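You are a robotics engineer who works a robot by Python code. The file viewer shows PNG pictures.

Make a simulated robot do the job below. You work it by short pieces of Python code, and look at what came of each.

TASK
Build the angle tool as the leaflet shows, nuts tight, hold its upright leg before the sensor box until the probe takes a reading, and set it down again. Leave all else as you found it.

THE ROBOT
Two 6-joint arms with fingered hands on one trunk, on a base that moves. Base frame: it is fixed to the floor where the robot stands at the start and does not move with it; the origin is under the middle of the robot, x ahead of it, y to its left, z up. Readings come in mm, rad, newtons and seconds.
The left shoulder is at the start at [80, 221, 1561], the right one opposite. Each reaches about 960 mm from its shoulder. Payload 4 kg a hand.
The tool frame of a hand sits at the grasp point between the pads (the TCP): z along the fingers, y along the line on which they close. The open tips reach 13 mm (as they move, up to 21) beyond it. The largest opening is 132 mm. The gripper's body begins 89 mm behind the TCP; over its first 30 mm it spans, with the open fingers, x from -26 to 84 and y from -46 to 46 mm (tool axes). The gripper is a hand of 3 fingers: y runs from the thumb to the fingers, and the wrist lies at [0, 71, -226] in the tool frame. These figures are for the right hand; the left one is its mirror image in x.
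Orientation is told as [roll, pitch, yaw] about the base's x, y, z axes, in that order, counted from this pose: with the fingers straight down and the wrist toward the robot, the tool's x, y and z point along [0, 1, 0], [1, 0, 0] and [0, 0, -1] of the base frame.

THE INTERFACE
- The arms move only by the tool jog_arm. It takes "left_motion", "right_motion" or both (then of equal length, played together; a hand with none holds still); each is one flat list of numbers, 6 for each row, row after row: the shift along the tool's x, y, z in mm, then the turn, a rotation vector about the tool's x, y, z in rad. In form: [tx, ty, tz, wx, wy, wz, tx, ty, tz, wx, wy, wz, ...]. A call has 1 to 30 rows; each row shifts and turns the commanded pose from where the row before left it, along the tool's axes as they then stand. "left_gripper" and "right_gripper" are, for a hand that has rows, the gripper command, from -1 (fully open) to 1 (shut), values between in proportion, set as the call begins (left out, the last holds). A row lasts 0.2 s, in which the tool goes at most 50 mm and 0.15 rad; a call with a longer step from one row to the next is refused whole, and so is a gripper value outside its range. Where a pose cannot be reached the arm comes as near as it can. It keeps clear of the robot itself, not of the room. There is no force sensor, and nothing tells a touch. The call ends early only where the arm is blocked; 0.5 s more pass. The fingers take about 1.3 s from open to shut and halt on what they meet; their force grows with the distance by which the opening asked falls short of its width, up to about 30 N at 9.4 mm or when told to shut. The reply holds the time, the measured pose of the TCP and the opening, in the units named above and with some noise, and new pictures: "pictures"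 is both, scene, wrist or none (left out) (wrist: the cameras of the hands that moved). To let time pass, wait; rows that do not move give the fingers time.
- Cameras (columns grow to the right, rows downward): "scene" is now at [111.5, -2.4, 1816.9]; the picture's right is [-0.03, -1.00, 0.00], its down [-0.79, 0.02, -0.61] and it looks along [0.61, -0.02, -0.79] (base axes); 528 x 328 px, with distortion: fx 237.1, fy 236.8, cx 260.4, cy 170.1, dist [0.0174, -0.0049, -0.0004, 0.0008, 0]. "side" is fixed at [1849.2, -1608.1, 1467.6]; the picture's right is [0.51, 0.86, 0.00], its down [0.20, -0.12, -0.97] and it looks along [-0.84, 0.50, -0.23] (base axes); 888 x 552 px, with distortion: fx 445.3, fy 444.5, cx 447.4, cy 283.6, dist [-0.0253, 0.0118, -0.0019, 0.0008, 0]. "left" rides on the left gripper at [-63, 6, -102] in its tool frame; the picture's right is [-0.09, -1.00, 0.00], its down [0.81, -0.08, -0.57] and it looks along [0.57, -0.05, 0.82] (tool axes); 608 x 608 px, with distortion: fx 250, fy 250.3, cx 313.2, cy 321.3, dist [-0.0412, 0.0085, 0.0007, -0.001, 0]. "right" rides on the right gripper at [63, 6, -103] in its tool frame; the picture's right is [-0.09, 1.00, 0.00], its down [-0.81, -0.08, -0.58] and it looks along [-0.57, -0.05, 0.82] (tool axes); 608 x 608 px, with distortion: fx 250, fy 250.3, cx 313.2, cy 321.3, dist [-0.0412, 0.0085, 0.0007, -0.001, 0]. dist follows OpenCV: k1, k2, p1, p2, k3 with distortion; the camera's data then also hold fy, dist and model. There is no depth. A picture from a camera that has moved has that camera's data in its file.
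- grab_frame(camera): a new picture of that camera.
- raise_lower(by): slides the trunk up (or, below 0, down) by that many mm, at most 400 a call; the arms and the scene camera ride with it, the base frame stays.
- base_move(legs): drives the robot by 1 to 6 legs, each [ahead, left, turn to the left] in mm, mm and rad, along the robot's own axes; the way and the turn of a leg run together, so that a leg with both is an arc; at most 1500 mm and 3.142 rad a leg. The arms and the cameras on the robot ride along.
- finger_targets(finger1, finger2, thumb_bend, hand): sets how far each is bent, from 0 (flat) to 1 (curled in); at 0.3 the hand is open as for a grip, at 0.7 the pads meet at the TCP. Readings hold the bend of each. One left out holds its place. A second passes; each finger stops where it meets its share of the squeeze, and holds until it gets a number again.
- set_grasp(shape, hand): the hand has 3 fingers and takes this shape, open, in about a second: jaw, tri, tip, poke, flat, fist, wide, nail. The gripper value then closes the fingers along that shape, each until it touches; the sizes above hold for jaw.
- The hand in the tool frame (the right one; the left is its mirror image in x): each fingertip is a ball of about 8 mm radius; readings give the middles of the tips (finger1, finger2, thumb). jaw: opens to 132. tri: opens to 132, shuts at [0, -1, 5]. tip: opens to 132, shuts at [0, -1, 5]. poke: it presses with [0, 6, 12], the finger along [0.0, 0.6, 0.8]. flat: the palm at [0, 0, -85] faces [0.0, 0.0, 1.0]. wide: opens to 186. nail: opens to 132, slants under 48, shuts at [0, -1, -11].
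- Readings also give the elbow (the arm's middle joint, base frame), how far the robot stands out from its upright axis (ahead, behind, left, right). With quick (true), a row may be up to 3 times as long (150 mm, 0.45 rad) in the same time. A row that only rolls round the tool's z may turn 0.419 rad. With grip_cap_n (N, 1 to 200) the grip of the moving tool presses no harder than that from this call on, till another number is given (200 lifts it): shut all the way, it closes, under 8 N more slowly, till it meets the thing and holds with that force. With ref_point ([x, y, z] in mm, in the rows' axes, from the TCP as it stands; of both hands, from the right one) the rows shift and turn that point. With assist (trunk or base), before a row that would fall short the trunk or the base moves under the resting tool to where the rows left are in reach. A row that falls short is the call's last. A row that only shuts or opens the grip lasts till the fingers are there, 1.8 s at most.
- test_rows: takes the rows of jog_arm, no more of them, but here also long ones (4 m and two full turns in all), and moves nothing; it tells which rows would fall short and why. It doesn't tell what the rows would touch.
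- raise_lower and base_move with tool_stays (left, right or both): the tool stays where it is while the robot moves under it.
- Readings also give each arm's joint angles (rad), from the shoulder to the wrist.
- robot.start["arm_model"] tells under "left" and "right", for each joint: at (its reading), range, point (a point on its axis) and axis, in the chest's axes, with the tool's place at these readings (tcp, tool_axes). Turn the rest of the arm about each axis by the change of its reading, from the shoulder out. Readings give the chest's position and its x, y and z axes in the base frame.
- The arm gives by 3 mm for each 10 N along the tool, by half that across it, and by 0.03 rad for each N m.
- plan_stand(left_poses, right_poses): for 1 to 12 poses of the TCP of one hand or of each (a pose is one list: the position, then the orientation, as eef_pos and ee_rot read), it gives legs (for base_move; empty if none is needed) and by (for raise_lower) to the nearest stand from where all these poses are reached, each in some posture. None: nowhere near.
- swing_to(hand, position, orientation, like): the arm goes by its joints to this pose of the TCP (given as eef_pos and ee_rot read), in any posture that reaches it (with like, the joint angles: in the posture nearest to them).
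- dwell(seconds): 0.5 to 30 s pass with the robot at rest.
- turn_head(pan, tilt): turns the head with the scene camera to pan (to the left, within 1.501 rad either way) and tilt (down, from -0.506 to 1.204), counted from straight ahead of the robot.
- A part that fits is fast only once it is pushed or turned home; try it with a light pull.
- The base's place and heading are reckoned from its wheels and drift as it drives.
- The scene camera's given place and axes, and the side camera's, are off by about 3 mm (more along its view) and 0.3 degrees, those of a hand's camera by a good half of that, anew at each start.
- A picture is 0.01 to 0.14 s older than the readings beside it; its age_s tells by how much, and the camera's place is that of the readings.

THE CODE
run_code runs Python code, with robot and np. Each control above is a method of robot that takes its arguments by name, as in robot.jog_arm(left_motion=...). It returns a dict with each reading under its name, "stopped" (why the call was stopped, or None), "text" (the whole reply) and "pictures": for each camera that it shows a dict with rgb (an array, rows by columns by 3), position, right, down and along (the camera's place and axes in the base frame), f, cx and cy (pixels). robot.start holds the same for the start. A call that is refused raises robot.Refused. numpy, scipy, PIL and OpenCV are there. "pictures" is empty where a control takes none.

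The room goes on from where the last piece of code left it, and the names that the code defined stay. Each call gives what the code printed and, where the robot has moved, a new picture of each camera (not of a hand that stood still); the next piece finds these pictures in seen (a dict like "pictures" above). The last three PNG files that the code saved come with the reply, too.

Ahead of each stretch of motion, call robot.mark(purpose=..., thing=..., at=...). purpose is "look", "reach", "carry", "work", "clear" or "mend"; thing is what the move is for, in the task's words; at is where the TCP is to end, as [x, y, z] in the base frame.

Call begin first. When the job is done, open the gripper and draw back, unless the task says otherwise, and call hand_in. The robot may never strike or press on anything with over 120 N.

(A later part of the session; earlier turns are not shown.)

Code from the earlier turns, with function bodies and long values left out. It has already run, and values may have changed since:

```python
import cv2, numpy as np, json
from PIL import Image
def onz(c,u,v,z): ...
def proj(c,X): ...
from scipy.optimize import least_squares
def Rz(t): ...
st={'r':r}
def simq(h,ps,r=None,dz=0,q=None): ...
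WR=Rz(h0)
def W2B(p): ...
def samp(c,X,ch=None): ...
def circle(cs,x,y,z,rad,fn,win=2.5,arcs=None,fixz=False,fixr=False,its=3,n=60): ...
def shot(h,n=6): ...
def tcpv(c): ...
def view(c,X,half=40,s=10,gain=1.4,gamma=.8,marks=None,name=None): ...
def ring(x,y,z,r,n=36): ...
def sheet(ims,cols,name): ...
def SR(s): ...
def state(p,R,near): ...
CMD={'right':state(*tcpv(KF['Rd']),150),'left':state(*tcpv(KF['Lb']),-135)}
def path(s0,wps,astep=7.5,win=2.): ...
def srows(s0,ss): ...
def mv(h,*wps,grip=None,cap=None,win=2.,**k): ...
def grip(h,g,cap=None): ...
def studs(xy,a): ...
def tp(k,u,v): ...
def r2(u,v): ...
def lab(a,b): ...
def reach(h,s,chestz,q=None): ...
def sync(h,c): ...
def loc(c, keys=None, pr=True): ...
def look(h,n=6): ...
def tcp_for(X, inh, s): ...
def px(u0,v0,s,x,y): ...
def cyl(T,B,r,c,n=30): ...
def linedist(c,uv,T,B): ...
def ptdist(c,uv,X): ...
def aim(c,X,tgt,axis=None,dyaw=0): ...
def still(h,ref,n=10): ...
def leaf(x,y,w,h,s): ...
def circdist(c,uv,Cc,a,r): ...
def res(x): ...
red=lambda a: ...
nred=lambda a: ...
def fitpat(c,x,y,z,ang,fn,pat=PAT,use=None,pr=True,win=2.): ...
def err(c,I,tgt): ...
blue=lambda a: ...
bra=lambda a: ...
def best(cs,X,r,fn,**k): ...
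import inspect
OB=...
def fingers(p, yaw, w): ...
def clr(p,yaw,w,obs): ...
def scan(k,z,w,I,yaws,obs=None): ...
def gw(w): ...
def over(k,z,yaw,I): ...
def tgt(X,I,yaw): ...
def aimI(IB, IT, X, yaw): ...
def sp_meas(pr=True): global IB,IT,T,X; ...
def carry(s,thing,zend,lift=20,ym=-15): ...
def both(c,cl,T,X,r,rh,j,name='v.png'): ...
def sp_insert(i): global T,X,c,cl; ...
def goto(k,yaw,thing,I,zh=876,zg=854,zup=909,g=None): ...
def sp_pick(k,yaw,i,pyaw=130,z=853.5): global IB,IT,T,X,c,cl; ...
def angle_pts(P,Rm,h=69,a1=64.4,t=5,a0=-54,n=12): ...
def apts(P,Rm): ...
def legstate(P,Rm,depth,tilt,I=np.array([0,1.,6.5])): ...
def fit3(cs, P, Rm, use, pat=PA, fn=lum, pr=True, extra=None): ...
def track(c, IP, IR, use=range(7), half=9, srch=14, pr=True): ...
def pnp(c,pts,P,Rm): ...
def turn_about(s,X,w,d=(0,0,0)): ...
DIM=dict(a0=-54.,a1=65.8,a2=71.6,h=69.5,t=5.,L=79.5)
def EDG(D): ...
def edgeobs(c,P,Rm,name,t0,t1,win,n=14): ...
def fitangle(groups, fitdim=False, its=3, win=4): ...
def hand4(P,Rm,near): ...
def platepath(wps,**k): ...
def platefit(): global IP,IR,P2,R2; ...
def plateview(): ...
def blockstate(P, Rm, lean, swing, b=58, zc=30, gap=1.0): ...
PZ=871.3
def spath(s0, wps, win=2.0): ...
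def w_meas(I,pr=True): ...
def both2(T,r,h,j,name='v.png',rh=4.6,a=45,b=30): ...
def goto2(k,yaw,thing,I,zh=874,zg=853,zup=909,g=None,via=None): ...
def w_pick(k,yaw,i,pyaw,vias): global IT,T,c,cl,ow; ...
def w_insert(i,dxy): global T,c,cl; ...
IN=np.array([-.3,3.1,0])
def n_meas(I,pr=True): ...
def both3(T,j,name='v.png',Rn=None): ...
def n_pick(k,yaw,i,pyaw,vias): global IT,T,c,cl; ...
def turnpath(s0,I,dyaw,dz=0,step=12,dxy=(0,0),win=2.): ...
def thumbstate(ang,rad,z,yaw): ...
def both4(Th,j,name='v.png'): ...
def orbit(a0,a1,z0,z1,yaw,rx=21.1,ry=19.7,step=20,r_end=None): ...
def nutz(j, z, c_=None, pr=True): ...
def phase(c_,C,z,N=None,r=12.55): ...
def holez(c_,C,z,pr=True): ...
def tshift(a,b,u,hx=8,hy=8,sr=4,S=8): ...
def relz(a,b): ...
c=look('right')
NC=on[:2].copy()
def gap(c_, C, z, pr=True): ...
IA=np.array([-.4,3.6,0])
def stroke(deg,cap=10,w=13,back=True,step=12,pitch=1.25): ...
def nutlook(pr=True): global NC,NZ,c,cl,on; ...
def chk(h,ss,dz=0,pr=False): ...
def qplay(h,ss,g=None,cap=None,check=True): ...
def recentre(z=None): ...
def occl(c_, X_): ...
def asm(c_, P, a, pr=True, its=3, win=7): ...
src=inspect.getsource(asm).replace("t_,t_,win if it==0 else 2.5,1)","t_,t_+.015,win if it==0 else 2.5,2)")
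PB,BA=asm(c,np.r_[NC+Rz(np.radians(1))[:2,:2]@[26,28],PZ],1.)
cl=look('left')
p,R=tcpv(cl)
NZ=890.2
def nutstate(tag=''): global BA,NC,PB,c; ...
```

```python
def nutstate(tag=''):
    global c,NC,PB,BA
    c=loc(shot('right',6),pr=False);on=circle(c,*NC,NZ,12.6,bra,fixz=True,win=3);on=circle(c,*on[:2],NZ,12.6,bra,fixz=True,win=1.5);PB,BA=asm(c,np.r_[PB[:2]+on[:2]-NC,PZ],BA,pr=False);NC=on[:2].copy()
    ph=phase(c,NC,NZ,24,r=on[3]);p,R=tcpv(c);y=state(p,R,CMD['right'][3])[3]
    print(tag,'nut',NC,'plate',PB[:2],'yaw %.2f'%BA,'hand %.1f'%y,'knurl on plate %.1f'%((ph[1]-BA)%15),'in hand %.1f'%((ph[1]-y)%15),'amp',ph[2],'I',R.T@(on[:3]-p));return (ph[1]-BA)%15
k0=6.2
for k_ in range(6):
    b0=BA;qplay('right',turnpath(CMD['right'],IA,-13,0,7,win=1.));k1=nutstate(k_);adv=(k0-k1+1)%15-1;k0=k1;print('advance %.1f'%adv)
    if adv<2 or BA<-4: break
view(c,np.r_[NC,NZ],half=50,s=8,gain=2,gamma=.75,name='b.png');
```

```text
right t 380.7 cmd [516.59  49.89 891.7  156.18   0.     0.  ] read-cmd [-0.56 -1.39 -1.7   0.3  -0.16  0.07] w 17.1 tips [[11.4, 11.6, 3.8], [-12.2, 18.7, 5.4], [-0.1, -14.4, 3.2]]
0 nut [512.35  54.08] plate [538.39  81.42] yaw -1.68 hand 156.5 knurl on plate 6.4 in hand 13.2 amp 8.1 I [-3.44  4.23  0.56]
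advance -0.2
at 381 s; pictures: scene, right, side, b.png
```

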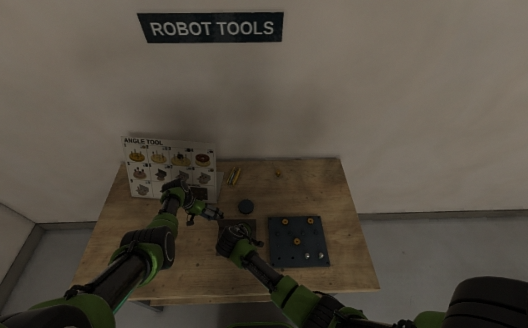

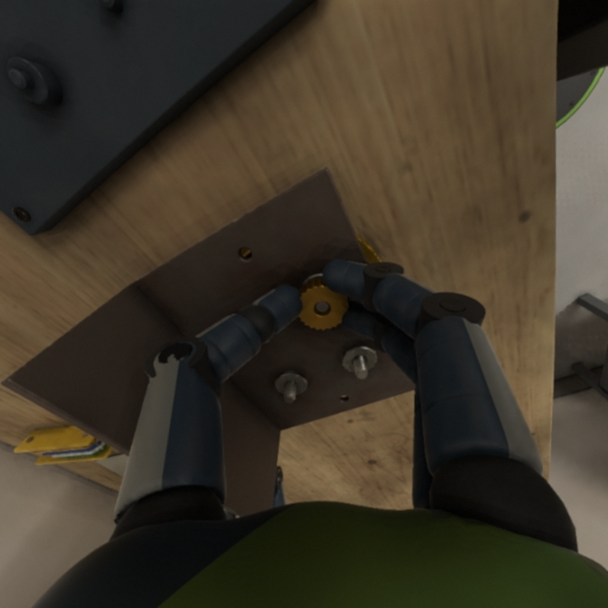

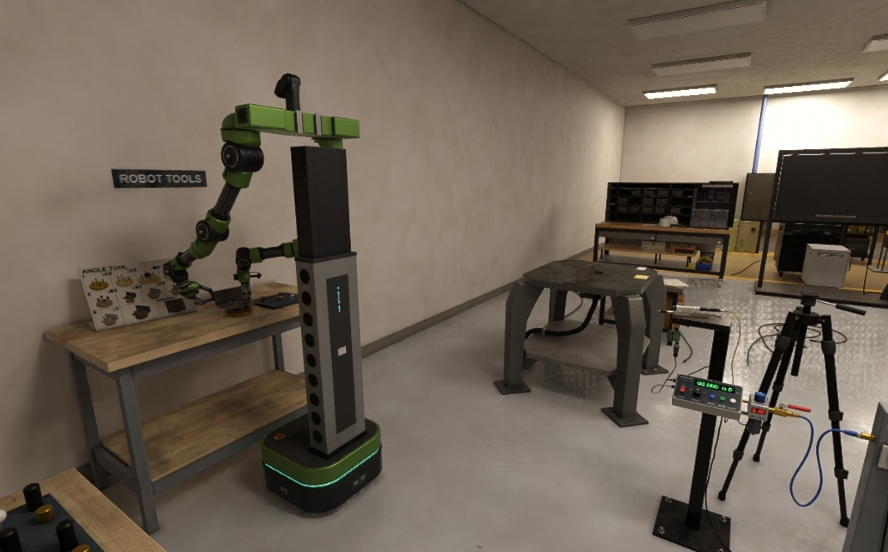

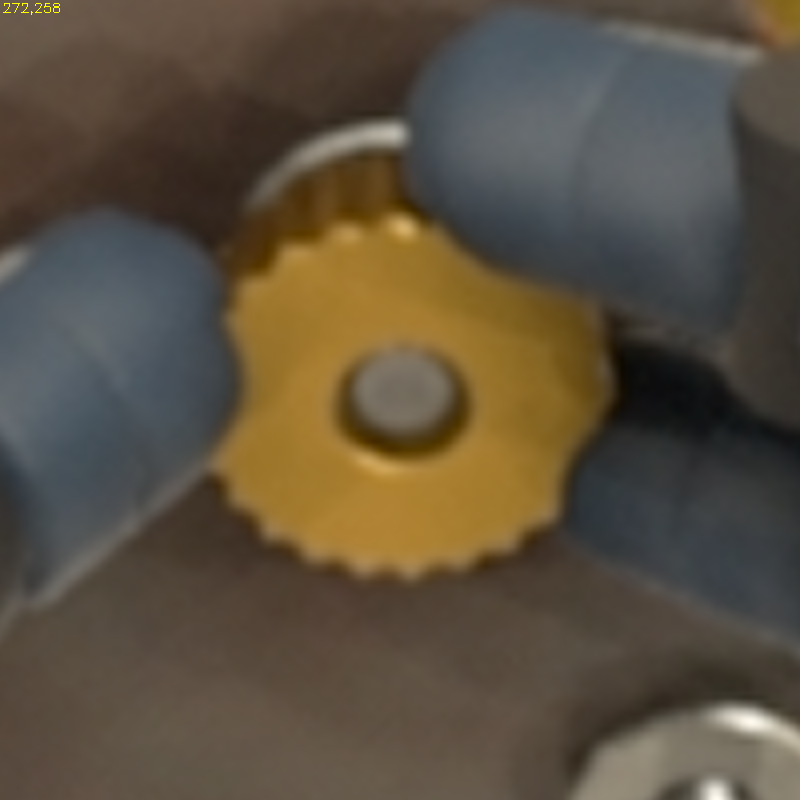

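```python
cl=look('left');p,R=tcpv(cl);print([Rz(np.radians(BA)).T@(p+R@(np.array(t_)+[0,1.2,1.5])-PB) for t_ in st['r']['left_fingertips']])
im1=view(cl,PB+[70,70,35],half=100,s=4,gain=2.5,gamma=.7)
grip('right',gw(32));k0=nutstate('open')
sync('right',c);CMD['right'][4:]=0
mv('right',dict(p=tgt([*NC,891.5],IA,185),v=4,a=8))
grip('right',gw(6),200);k0=nutstate('gripped')
for k_ in range(2):
    qplay('right',turnpath(CMD['right'],IA,-14,0,7,win=1.));k1=nutstate(k_);adv=(k0-k1+1)%15-1;k0=k1;print('advance %.1f'%adv)
cl=look('left');sheet([im1,view(cl,PB+[70,70,35],half=100,s=4,gain=2.5,gamma=.7)],2,'b.png')
```

```text
loc n 177 err [0.05 0.17] sd [0.14 0.22 0.15 1.29 0.89 0.8 ]
vis left [634.6  149.16 896.02] [   0.03  -57.14 -103.52] d [-0.63 -0.26 -2.32  1.75  1.44 -0.44]
[array([81.77, 68.79, 22.81]), array([105.01,  65.11,  22.5 ]), array([93.3 , 69.21, 24.61])]
right t 383.1 cmd [516.59  49.89 891.7  156.18   0.     0.  ] read-cmd [ 0.72 -0.72 -0.3  -0.16 -0.03  0.08] w 31.9 tips [[12.9, 24.0, 5.0], [-11.7, 23.8, 4.8], [0.2, -25.3, 4.0]]
open nut [512.21  54.31] plate [539.23  81.56] yaw -1.78 hand 156.1 knurl on plate 7.2 in hand 14.3 amp 15.8 I [-2.64  5.48  1.43]
right t 384.9 cmd [515.83  54.22 891.5  185.     0.     0.  ] read-cmd [ 1.9  -0.5   0.6   0.01 -0.02  0.17] w 31.9 tips [[12.9, 24.0, 5.0], [-11.7, 23.8, 4.8], [0.2, -25.3, 4.0]]
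right t 386.0 cmd [515.83  54.22 891.5  185.     0.     0.  ] read-cmd [ 1.11 -0.07 -2.2  -0.11 -0.02  0.29] w 19.4 tips [[12.2, 15.8, 5.5], [-11.8, 17.3, 3.4], [-0.2, -16.2, 3.5]]
gripped nut [512.52  54.32] plate [539.04  81.56] yaw -1.68 hand 185.0 knurl on plate 6.7 in hand 0.0 amp 7.8 I [-0.6   3.56  0.51]
right t 387.3 cmd [515.7   53.35 891.5  171.     0.     0.  ] read-cmd [ 0.16 -2.03 -0.3   0.2  -0.    0.  ] w 18.6 tips [[12.1, 14.3, 3.8], [-11.8, 17.3, 4.7], [-0.2, -16.2, 3.5]]
0 nut [512.47  54.4 ] plate [538.86  81.63] yaw -1.89 hand 171.3 knurl on plate 4.8 in hand 11.6 amp 7.2 I [-1.12  3.33  0.67]
advance 1.9
right t 388.3 cmd [515.37  52.53 891.5  157.     0.     0.  ] read-cmd [-0.19 -1.63 -2.    0.33  0.2   0.04] w 19.0 tips [[12.1, 14.3, 3.8], [-11.8, 17.3, 4.7], [0.3, -14.8, 3.2]]
1 nut [512.32  54.41] plate [539.13  81.52] yaw -1.95 hand 157.4 knurl on plate 8.2 in hand 13.9 amp 8.2 I [-1.16  3.58  0.51]
advance 11.5
loc n 178 err [0.05 0.16] sd [0.14 0.23 0.15 1.29 0.88 0.8 ]
vis left [634.7  148.87 896.04] [   0.03  -57.11 -103.54] d [-0.59 -0.29 -2.37  1.88  1.34 -0.64]
at 388 s; pictures: scene, side, b.png
```

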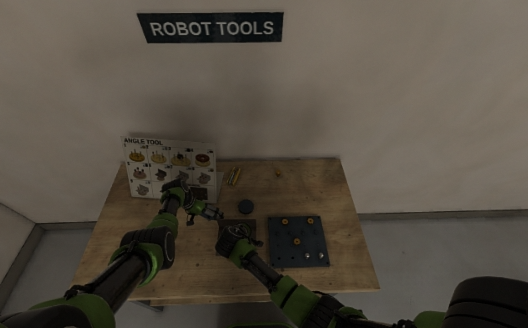

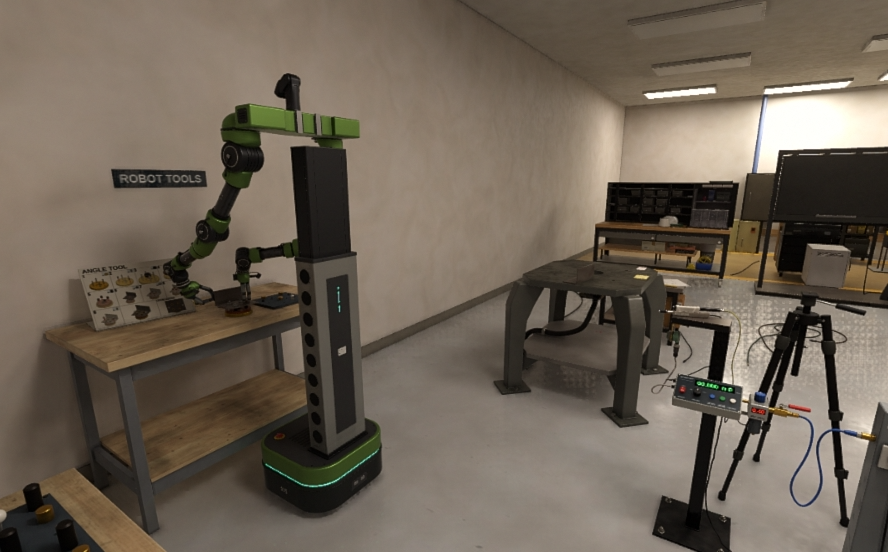

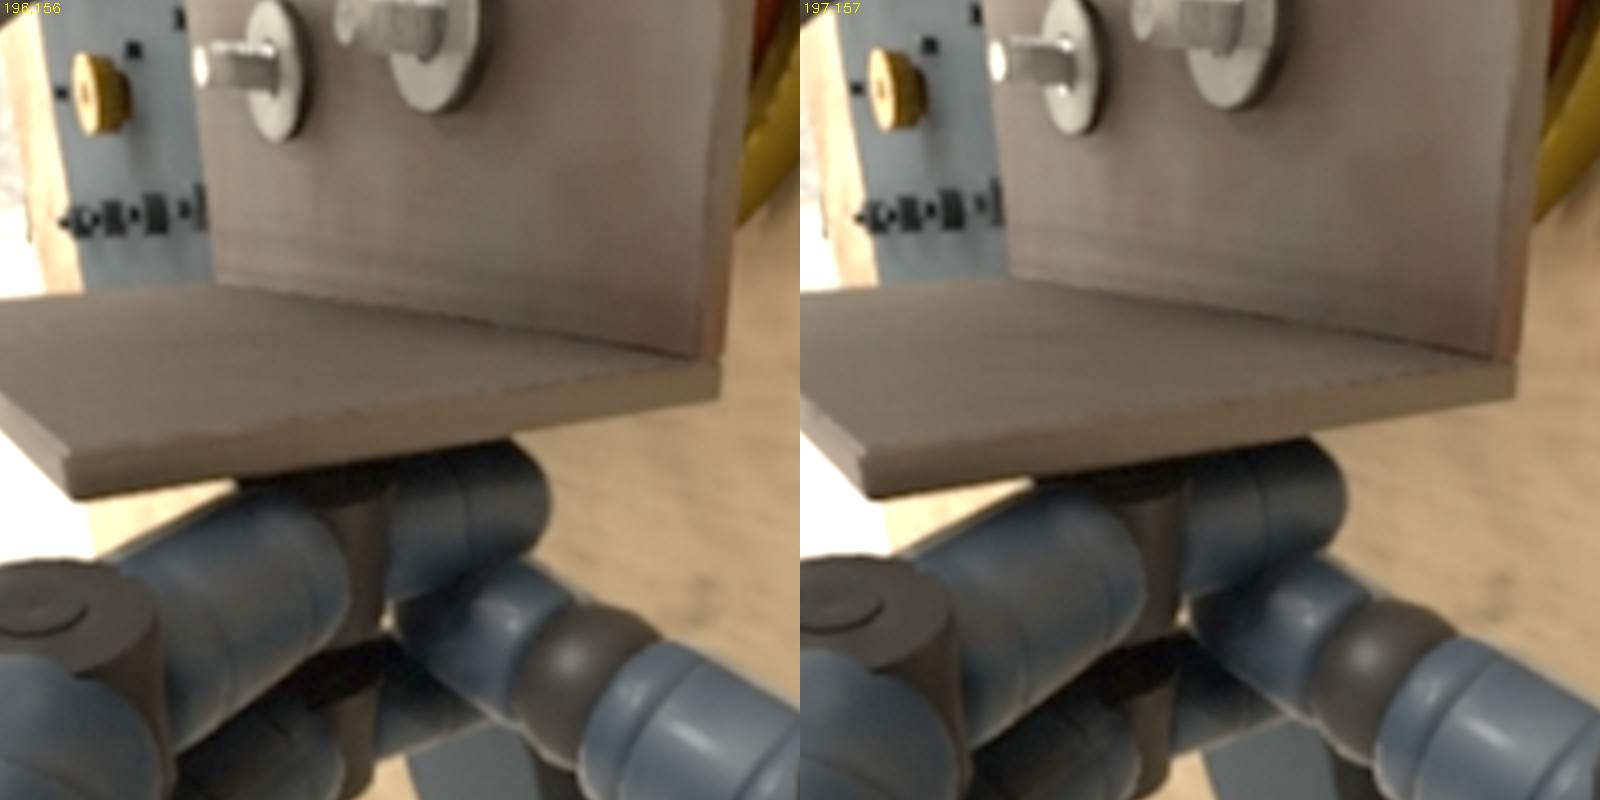

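```python
def phase2(c_,C,z,yaw,r=12.55,half=52):
    # knurl phase from the free arc on the side away from the camera
    a0=yaw-90-12;th=np.radians(a0+np.linspace(-half,half,105));rr=r+np.linspace(-1.6,1.6,17)
    X_=np.stack([C[0]+np.cos(th)[:,None]*rr,C[1]+np.sin(th)[:,None]*rr,np.full((105,17),z)],-1);f=samp(c_,X_);f=(f[...,0]-f[...,2]).mean(1)
    t=np.linspace(-1,1,105);A_=np.c_[np.cos(24*th),np.sin(24*th),np.vander(t,6)];q=np.linalg.lstsq(A_,f,rcond=None)[0]
    return round(np.degrees(np.arctan2(q[1],q[0]))/24%15,1),round(np.hypot(q[0],q[1]),2),round(np.std(f-A_@q),2)
print('gripped',phase2(c,NC,NZ,157.4),BA)
cg=c
grip('right',gw(32));k0=nutstate('open');print('open',phase2(c,NC,NZ,157.4),BA)
cl=still('left',cl);gap(cl,NC,NZ)
sheet([view(c_,np.r_[NC,NZ],half=40,s=10,gain=2,gamma=.75) for c_ in (cg,c)],2,'b.png')
```

```text
gripped (np.float64(8.1), np.float64(1.34), np.float64(0.83)) -1.9466974607603524
right t 389.5 cmd [515.37  52.53 891.5  157.     0.     0.  ] read-cmd [ 0.22 -1.29 -0.7  -0.07  0.03 -0.08] w 32.0 tips [[12.3, 23.8, 5.2], [-12.0, 24.1, 3.8], [0.1, -24.0, 4.2]]
open nut [512.14  54.39] plate [538.31  81.58] yaw -1.94 hand 157.0 knurl on plate 9.6 in hand 0.7 amp 17.0 I [-0.28  3.33  1.54]
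open (np.float64(8.0), np.float64(1.25), np.float64(0.26)) -1.9431354965421916
nut top 889.88 washer 874.34  above washer 15.54 x 512.5
at 390 s; pictures: scene, right, side, b.png
```

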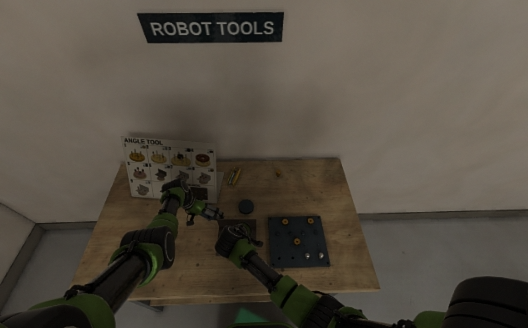

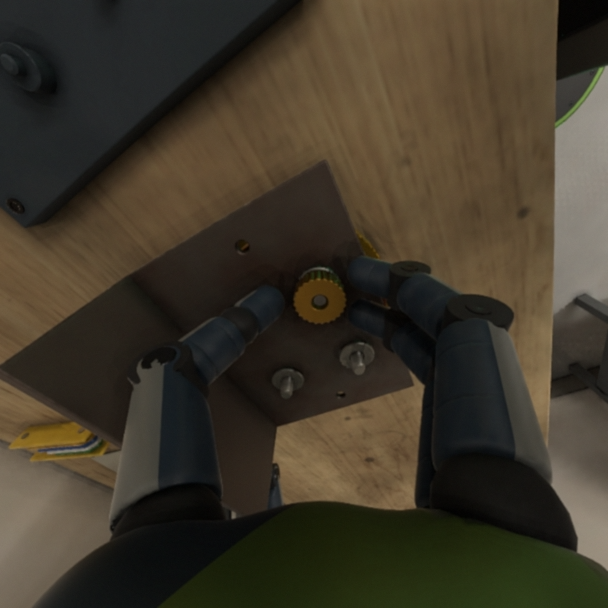

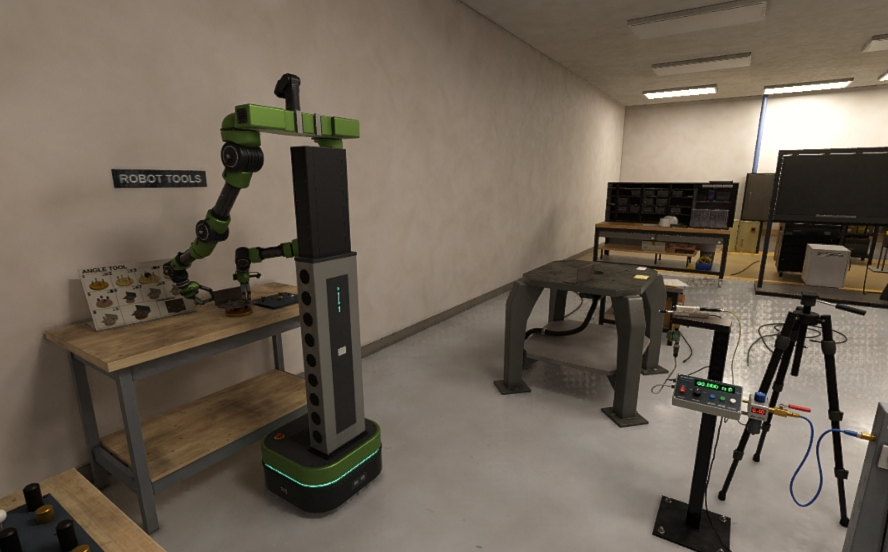

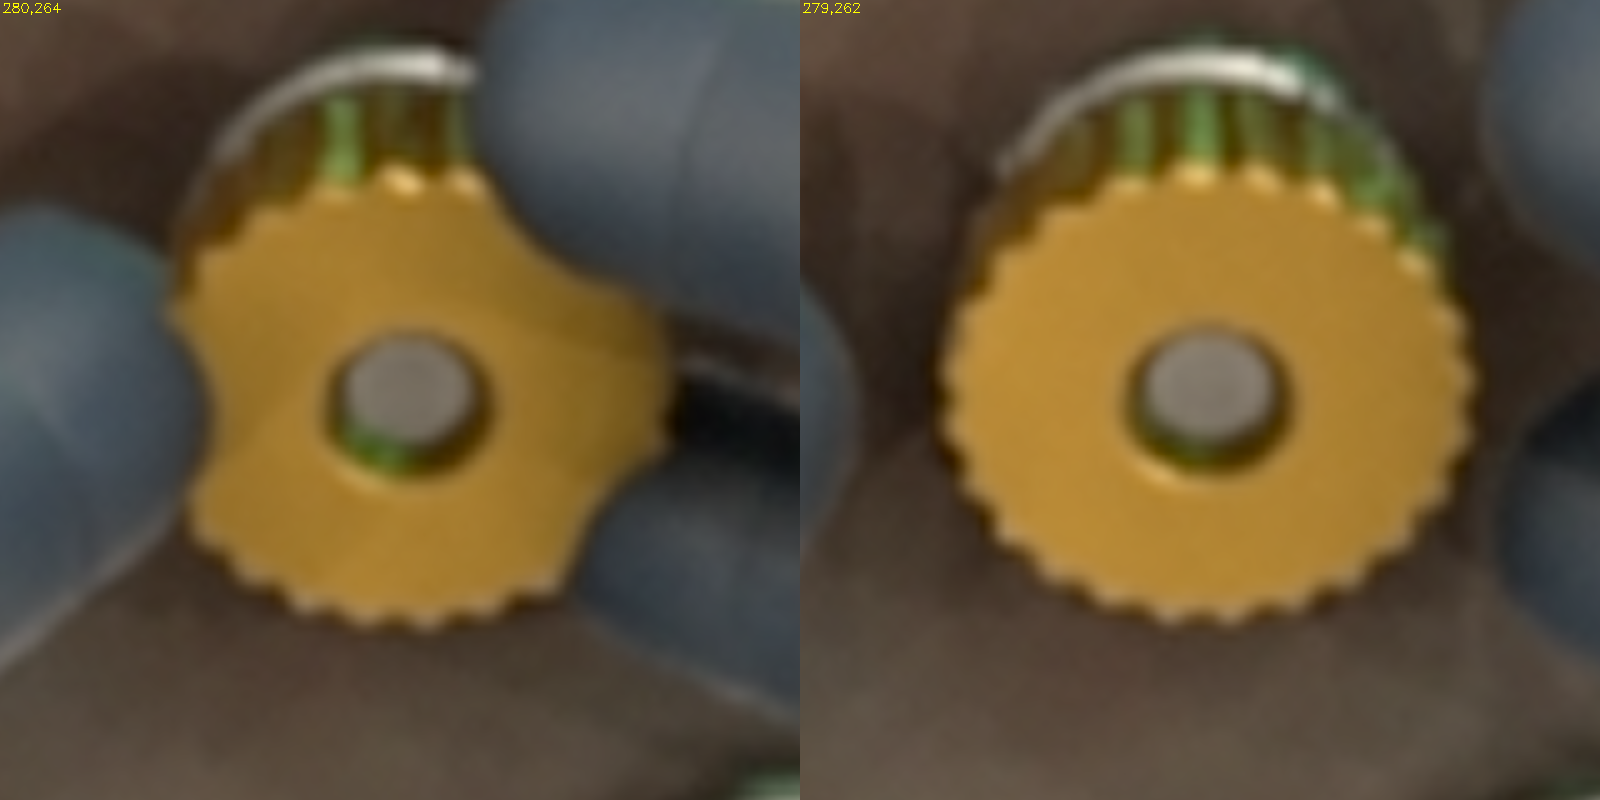

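```python
import inspect
c=look('right');cl=still('left',cl)
PB,BA=asm(c,PB,BA);SP=[s_+[0,0,888.2] for s_ in studs(PB[:2],BA)];print(SP)
Image.fromarray(np.clip(c['f32']*1.5,0,255).astype(np.uint8)).resize((1000,1000),Image.BICUBIC).save('a.png')
Image.fromarray(np.clip(cl['f32']*1.8,0,255).astype(np.uint8)).resize((1000,1000),Image.BICUBIC).save('b.png')
f=robot.grab_frame(camera='scene');Image.fromarray(f['pictures']['scene']['rgb']).resize((1320,820),Image.BICUBIC).save('c.png')
```

```text
loc n 213 err [0.03 0.13] sd [0.07 0.08 0.07 0.31 0.26 0.23]
vis right [515.09  52.86 891.71] [ -0.01   0.02 156.96] d [ 0.78  0.1   0.7  -0.03 -1.59  0.39]
plate [538.34  81.61 871.3 ] yaw -1.95 n 39 res 0.29
[array([565.28, 108.71, 888.2 ]), array([563.37,  52.74, 888.2 ]), array([513.31, 110.48, 888.2 ]), array([511.4 ,  54.52, 888.2 ])]
at 390 s; pictures: a.png, b.png, c.png
```

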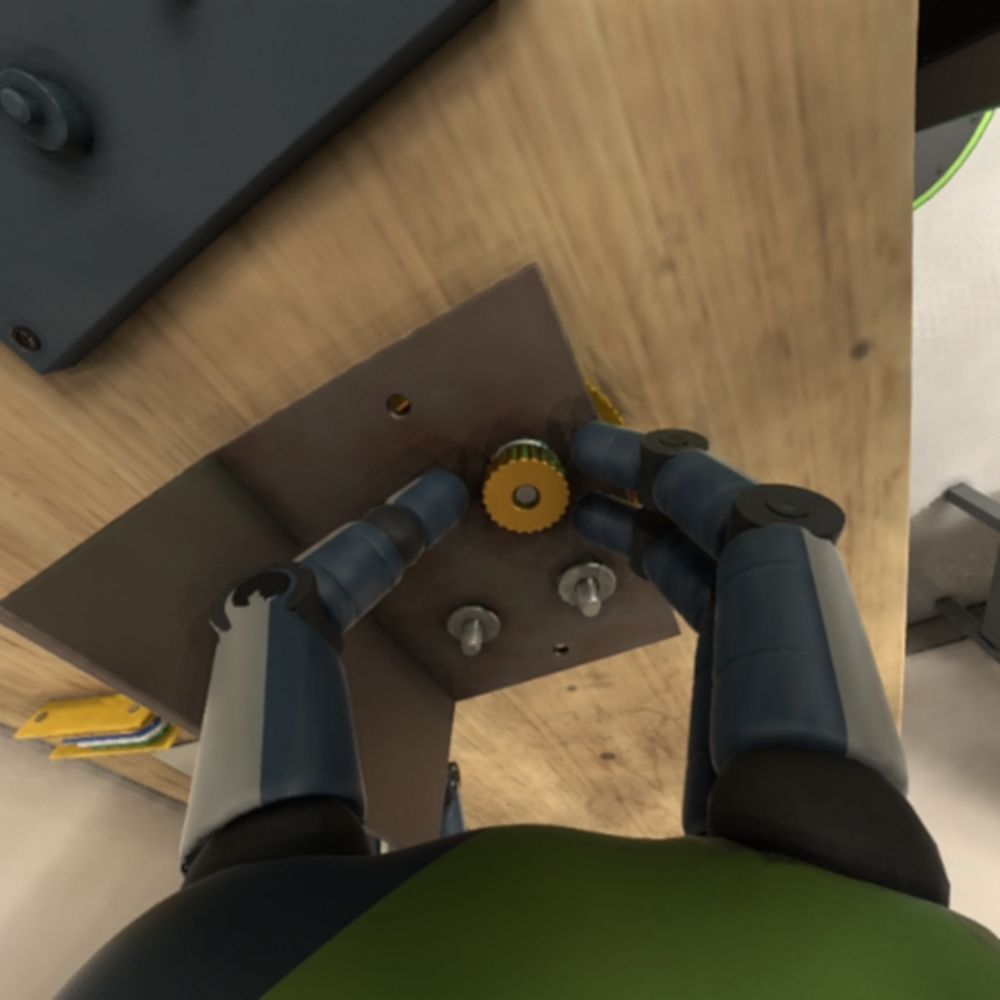

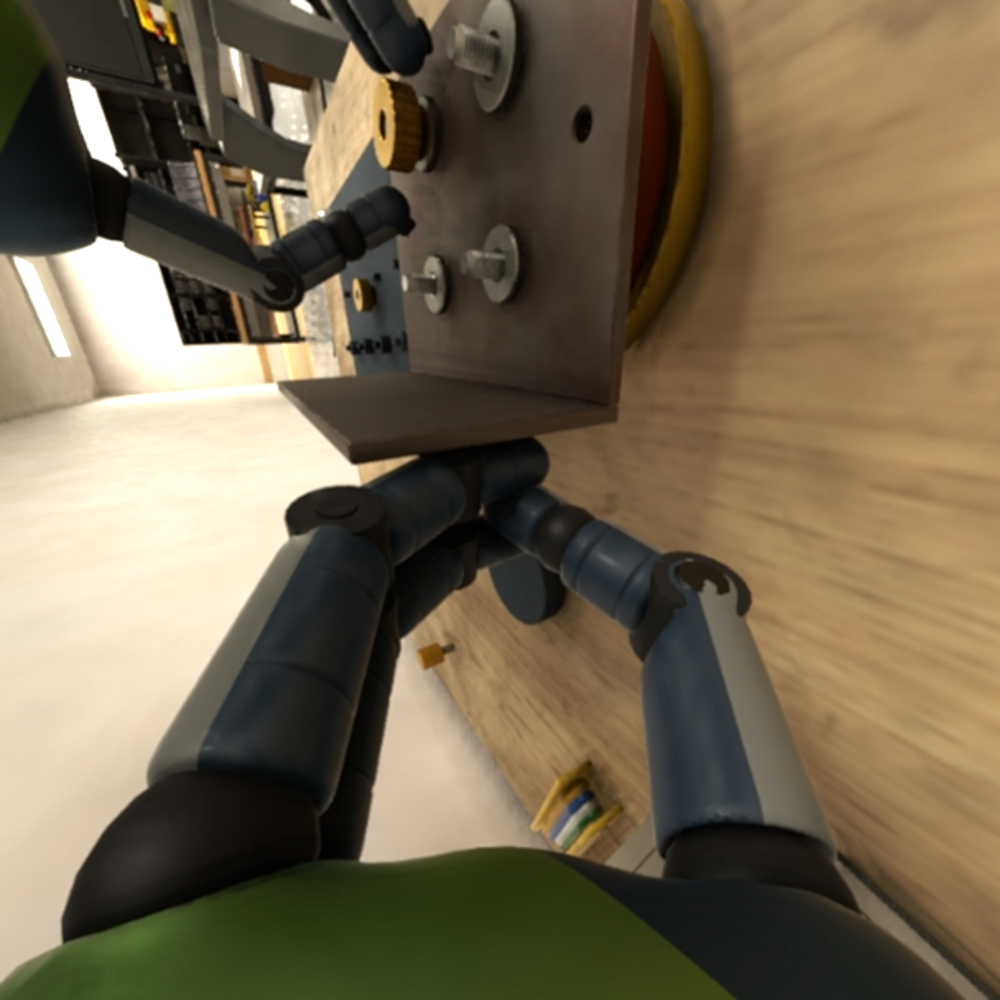

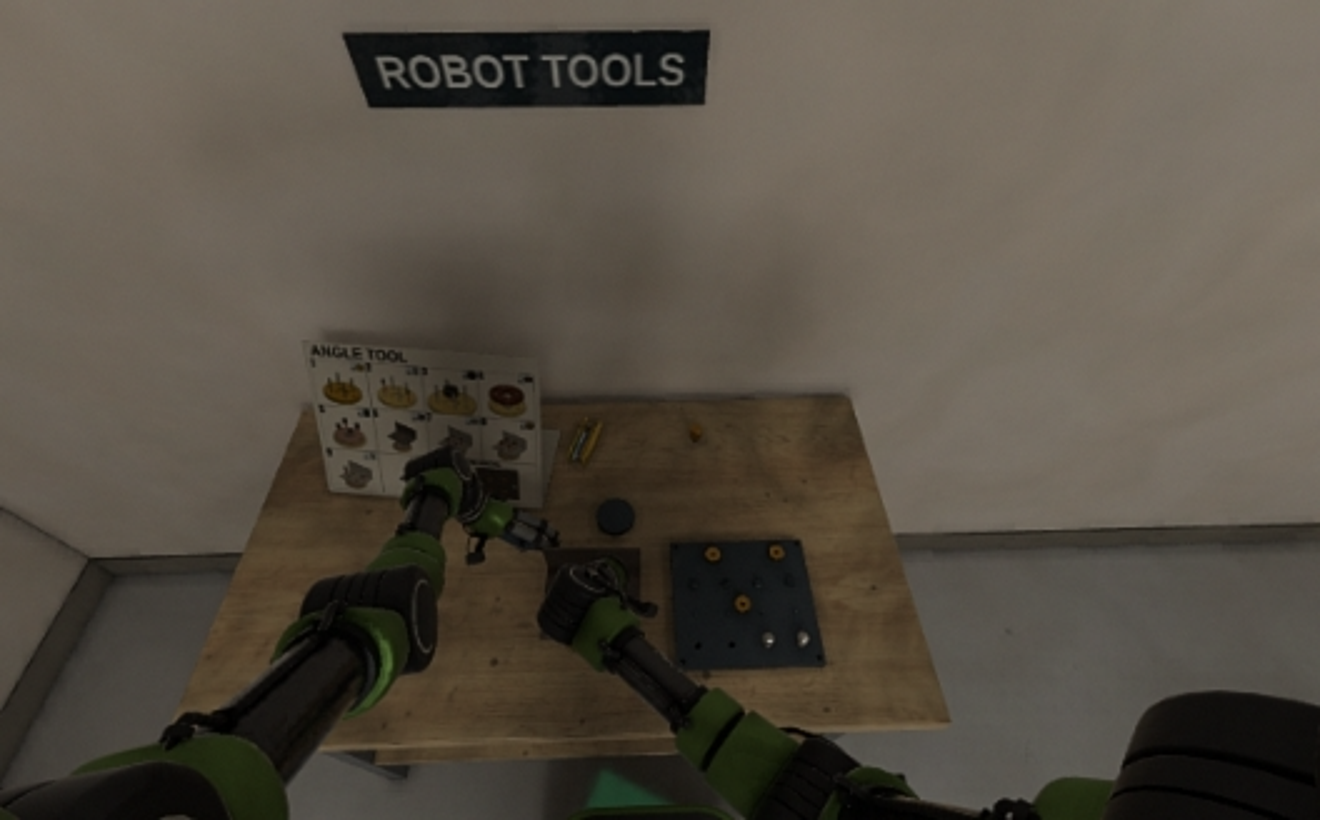

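```python
print(cl['position'])
for y0 in [202,210]:
    s=tgt([*SP[2][:2],895],IA,y0);ss=path(CMD['right'],[dict(p=s)])+turnpath(s,IA,-312,0,12)
    print(y0,chk('right',ss))
res=simq('right',[(W2B(s[:3]),WR@SR(s)) for s in ss]);
for s,(q,e_) in list(zip(ss,res))[::3]: print(s,q,round(e_,1))
scan('nutC',852.4,33,IN,range(130,215,6))
```

```text
[591.8  243.13 957.13]
202 0.04976582888615876
210 0.04540175789784456
[515.41  54.48 891.61 158.74   0.     0.  ] [-0.8   0.13  0.    1.32 -0.68 -1.23 -1.82] 0.0
[515.84  74.81 892.81 176.88   0.     0.  ] [-0.8   0.12  0.    1.34 -0.59 -1.05 -2.09] 0.0
[516.31  97.09 894.12 196.75   0.     0.  ] [-0.79  0.12  0.    1.34 -0.41 -0.88 -2.48] 0.0
[516.63 111.94 895.   210.     0.     0.  ] [-0.78  0.14  0.    1.33 -0.23 -0.8  -2.78] 0.0
[516.93 110.46 895.   186.     0.     0.  ] [-0.84  0.17  0.    1.28 -0.54 -0.97 -2.21] 0.0
[516.23 108.34 895.   150.     0.     0.  ] [-0.88  0.29  0.    1.13 -0.71 -1.34 -1.6 ] 0.0
[514.41 107.03 895.   114.     0.     0.  ] [-0.87  0.43  0.    0.91 -0.62 -1.67 -1.08] 0.0
[512.17 107.04 895.    78.     0.     0.  ] [-0.82  0.57  0.    0.69 -0.35 -1.86 -0.54] 0.0
[510.37 108.37 895.    42.     0.     0.  ] [-0.75  0.63  0.    0.57  0.01 -1.9   0.01] 0.0
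[509.69 110.5  895.     6.     0.     0.  ] [-0.67  0.56  0.    0.69  0.37 -1.85  0.56] 0.0
[510.39 112.63 895.   -30.     0.     0.  ] [-0.62  0.43  0.    0.92  0.63 -1.66  1.1 ] 0.0
[512.21 113.93 895.   -66.     0.     0.  ] [-0.61  0.28  0.    1.13  0.71 -1.33  1.62] 0.0
[514.26 113.98 895.   -98.86   0.     0.  ] [-0.65  0.18  0.    1.27  0.56 -0.99  2.17] 0.0
nutC 852.4 33 130:-2.6 136:-4.1 142:-4.3 148:-4.3 154:-4.2 160:-2.9 166:-0.8 172:1.5 178:3.9 184:6.4 190:4.5 196:2.2 202:0.4 208:-0.6 214:-0.8
at 390 s; pictures: none, as the robot has not moved
```

```python
sync('right',c);CMD['right'][4:]=0
goto2('nutC',183,'knurled nut',IN,g=gw(33))
c=look('right');k='nutC';on=circle(c,*OB[k][:2],850.8,12.8,bra,fixz=True,win=2);print(on)
view(c,on[:3],half=70,s=7,gain=1.8,gamma=.75,marks=[ring(*on[:4])],name='a.png');
```

```text
right t 392.6 cmd [ 549.01 -170.64  874.    183.      0.      0.  ] read-cmd [ 0.64 -0.51  0.3  -0.05 -0.07  0.28] w 32.9 tips [[12.3, 23.8, 5.2], [-12.0, 24.1, 3.8], [0.0, -26.6, 4.1]]
loc n 200 err [0.06 0.15] sd [0.13 0.13 0.09 0.45 0.25 0.38]
vis right [ 549.07 -169.78  873.73] [   0.09   -0.19 -177.08] d [ 0.12 -0.51  0.35  0.06 -0.05 -0.39]
[ 543.11 -170.61  850.8    12.78    0.09   60.  ]
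at 393 s; pictures: scene, right, side, a.png
```

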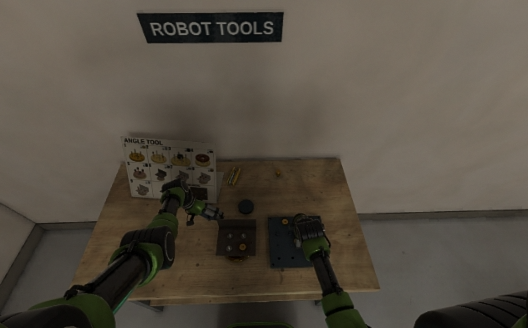

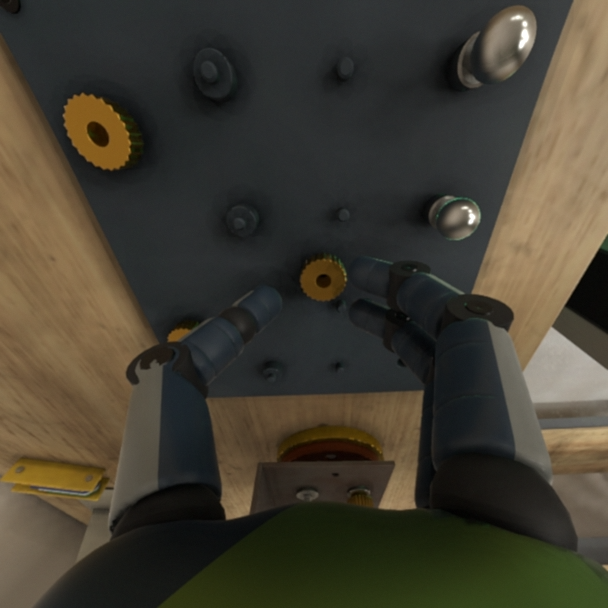

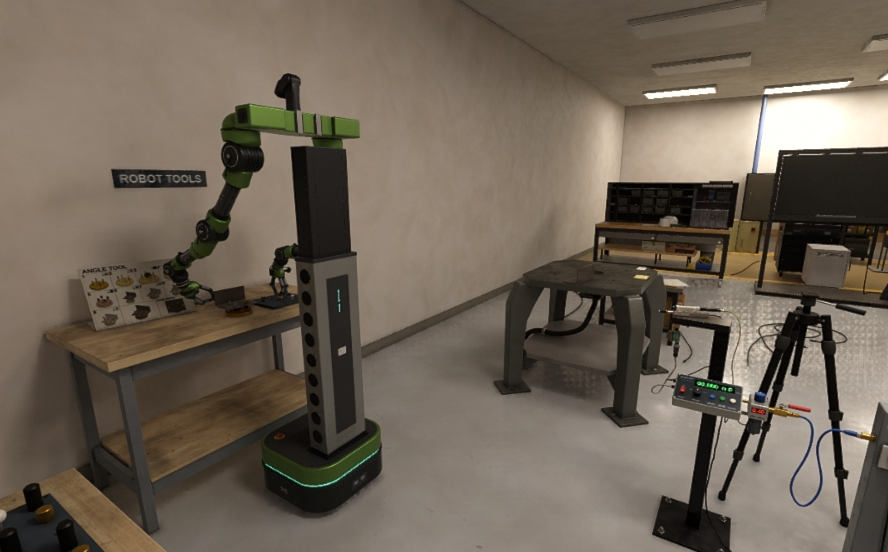

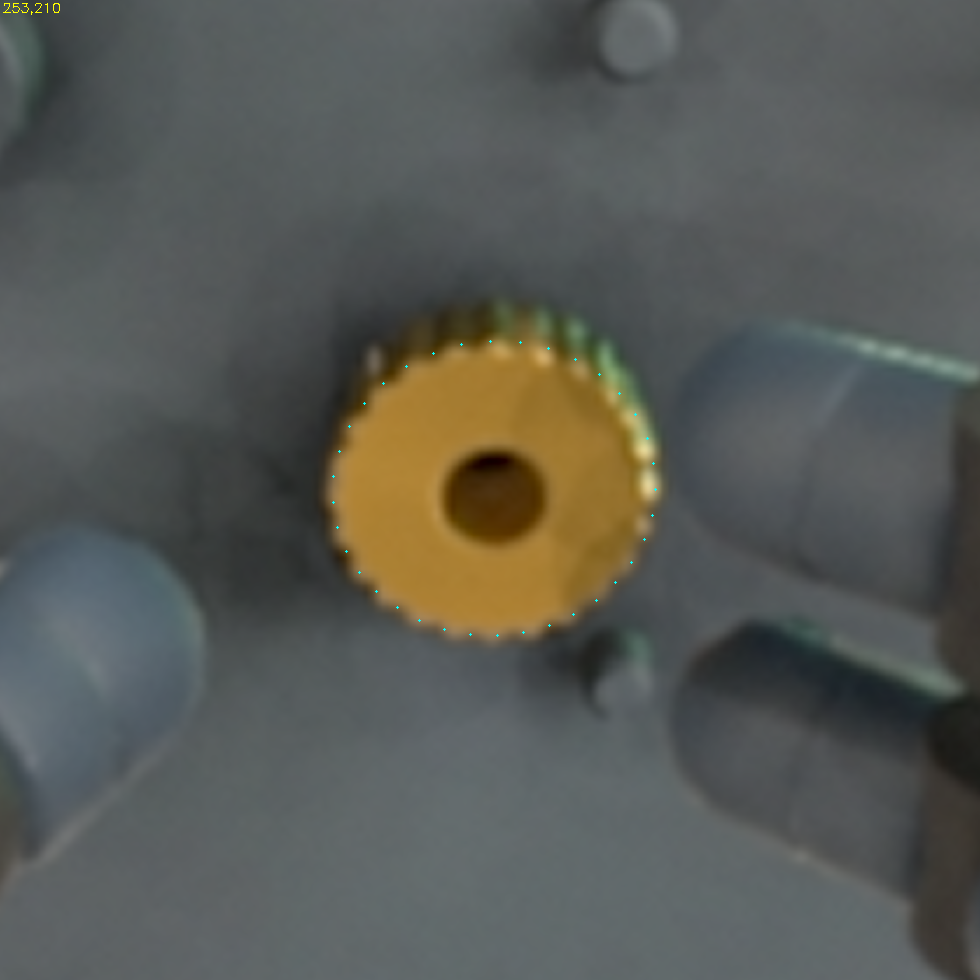

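```python
for nm,(u,v),z in [('p2',(253+620/7,210+685/7),842),('p3',(253+637/7,210+35/7),842),('qB',(240,215),848),('qD',(272,374),848)]:
    print(nm,onz(c,u,v,z),OB[nm])
OB['nutC']=(on[0],on[1],12.8,851)
X_=onz(c,253+620/7,210+685/7,842);OB['p2']=(X_[0],X_[1],3,842)
X_=onz(c,253+637/7,210+35/7,842);OB['p3']=(X_[0],X_[1],3,842)
scan('nutC',852.4,33,IN,range(166,205,3));scan('nutC',852.4,20,IN,range(166,205,3))
s=tgt([*SP[2][:2],895],IA,208);ss=path(CMD['right'],[dict(p=s)],astep=8)
t=robot.test_rows(right_motion=srows(CMD['right'],[ss[len(ss)//2],s]+turnpath(s,IA,-336,0,24)));print(t['text'])
```

```text
p2 [ 531.46 -146.58  842.  ] (534, -148, 3, 842)
p3 [ 531.39 -202.73  842.  ] (534, -204, 3, 842)
qB [ 582.95 -206.31  848.  ] (584, -202.5, 7, 848)
qD [582.4 -94.8 848. ] (583.7, -90.7, 7, 848)
nutC 852.4 33 166:0.2 169:1.4 172:2.6 175:3.9 178:5.1 181:6.4 184:7.6 187:6.9 190:5.7 193:4.6 196:3.6 199:2.7 202:2.1
nutC 852.4 20 166:-1.4 169:-0.6 172:0.2 175:1.0 178:2.0 181:2.9 184:3.9 187:4.9 190:5.9 193:6.3 196:5.6 199:5.0 202:4.4
every row is in reach
right fingertips at the last pose, as now bent (base frame): [[-462.0, -1416.0, 889.0], [-438.0, -1420.0, 889.0], [-459.0, -1467.0, 890.0]]
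at 393 s; pictures: scene, side
```

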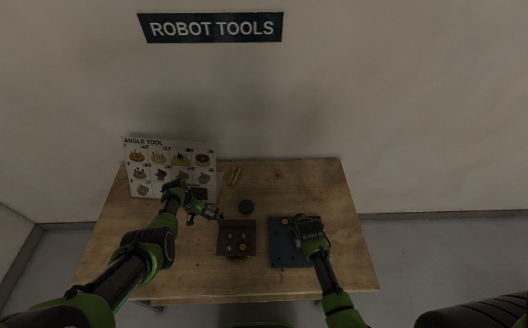

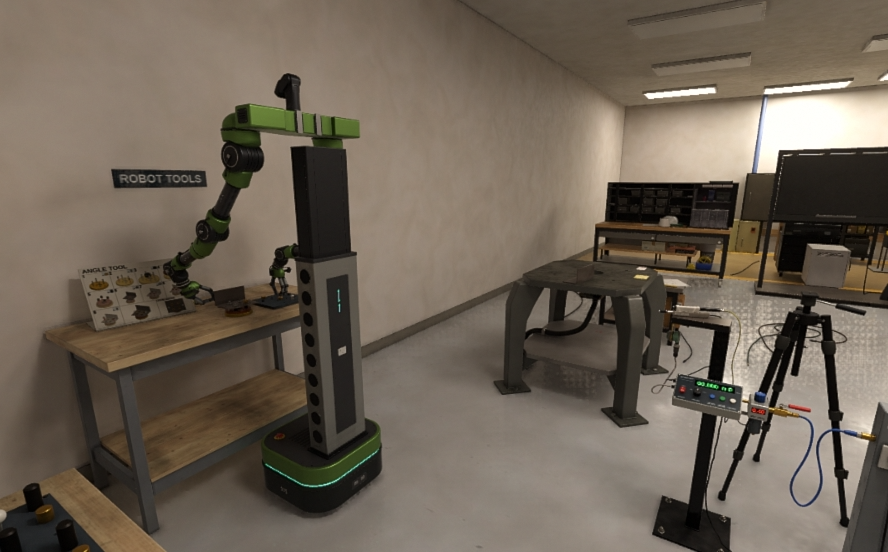

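```python
n_pick('nutC',187,2,207,[[522,-30,914,195],[517,72,914,204]])
```

```text
[ 548.82 -169.85  871.87  183.28   -0.09    0.17] [-0.15 -0.11  1.54 -0.09 -0.74 -3.  ] 1.3
[ 548.12 -170.03  866.62  184.28   -0.06    0.12] [-0.15 -0.11  1.52 -0.07 -0.72 -3.  ] 7.9
[ 547.17 -170.28  859.51  185.64   -0.03    0.06] [-0.14 -0.1   1.5  -0.04 -0.7  -3.  ] 17.3
[ 546.47 -170.46  854.26  186.64   -0.01    0.02] [-0.14 -0.1   1.48 -0.02 -0.68 -3.  ] 24.5
[ 546.22 -170.53  852.4   187.      0.      0.  ] [-0.13 -0.1   1.47 -0.01 -0.67 -3.  ] 27.1
Traceback (most recent call last):
  File "code180", line 1, in <module>
    n_pick('nutC',187,2,207,[[522,-30,914,195],[517,72,914,204]])
    ~~~~~~^^^^^^^^^^^^^^^^^^^^^^^^^^^^^^^^^^^^^^^^^^^^^^^^^^^^^^^
  File "code150", line 13, in n_pick
    mv('right',dict(p=over(k,852.4,yaw,IN),v=10));grip('right',gw(14),8)
    ~~^^^^^^^^^^^^^^^^^^^^^^^^^^^^^^^^^^^^^^^^^^^
  File "code25", line 51, in mv
    def mv(h,*wps,grip=None,cap=None,win=2.,**k): return play({h:path(CMD[h],wps,win=win)},None if grip is None else {h:grip},cap,**k)
                                                         ~~~~^^^^^^^^^^^^^^^^^^^^^^^^^^^^^^^^^^^^^^^^^^^^^^^^^^^^^^^^^^^^^^^^^^^^^^^^^
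  File "code25", line 33, in play
    if chk(h,v)>2: raise Exception('out of reach '+h)
                   ^^^^^^^^^^^^^^^^^^^^^^^^^^^^^^^^^^
Exception: out of reach right
at 393 s; pictures: none, as the robot has not moved
```

```python
print(st['r']['right_joint angles'],st['r']["right joints allow a turn about the tool's z of"])
n_pick('nutC',181.5,2,207,[[522,-30,914,190],[517,72,914,202]])
```

```text
[-0.152, -0.115, 0.0, 1.539, -0.096, -0.733, -2.993] [2.793, 0.0]
right t 393.9 cmd [ 546.22 -170.83  852.4   181.5     0.      0.  ] read-cmd [ 1.83 -1.38 -1.4   0.24  0.4   0.07] w 32.9 tips [[12.3, 23.8, 5.2], [-12.0, 24.1, 3.8], [0.0, -26.6, 4.1]]
right t 395.1 cmd [ 546.22 -170.83  852.4   181.5     0.      0.  ] read-cmd [ 1.6  -1.6  -1.9   0.13  0.4   0.07] w 20.4 tips [[10.9, 17.3, 4.9], [-12.2, 17.1, 5.4], [-0.3, -17.5, 2.6]]
loc n 160 err [0.05 0.15] sd [0.15 0.14 0.09 0.48 0.29 0.49]
vis right [ 545.92 -171.2   850.65] [  -0.37    0.02 -178.32] d [ 0.03 -0.38  0.44  0.17  1.02  0.35]
was [-0.68  2.79 -0.14]
outer [-0.76 -3.32  0.14 12.71  0.11 60.  ] hole [-0.88 -3.31  0.14  4.22  0.03 60.  ]
right t 398.8 cmd [516.61 111.31 905.86 207.     0.     0.  ] read-cmd [ 1.31 -0.36 -0.16 -0.28 -0.36  0.08] w 20.1 tips [[10.9, 17.3, 4.9], [-12.2, 17.1, 5.4], [-0.3, -17.5, 2.6]]
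loc n 266 err [0.03 0.07] sd [0.17 0.15 0.15 0.59 0.59 0.42]
vis right [518.69 112.02 906.79] [   0.32   -0.1  -153.21] d [ 1.24  0.54 -0.15  1.44 -0.08  0.15]
outer [-0.74 -3.11  0.14 12.59  0.12 60.  ] hole [-0.88 -3.07  0.14  4.21  0.02 60.  ]
[ 2.27  0.79 18.73]
at 399 s; pictures: scene, right, side, v.png
```

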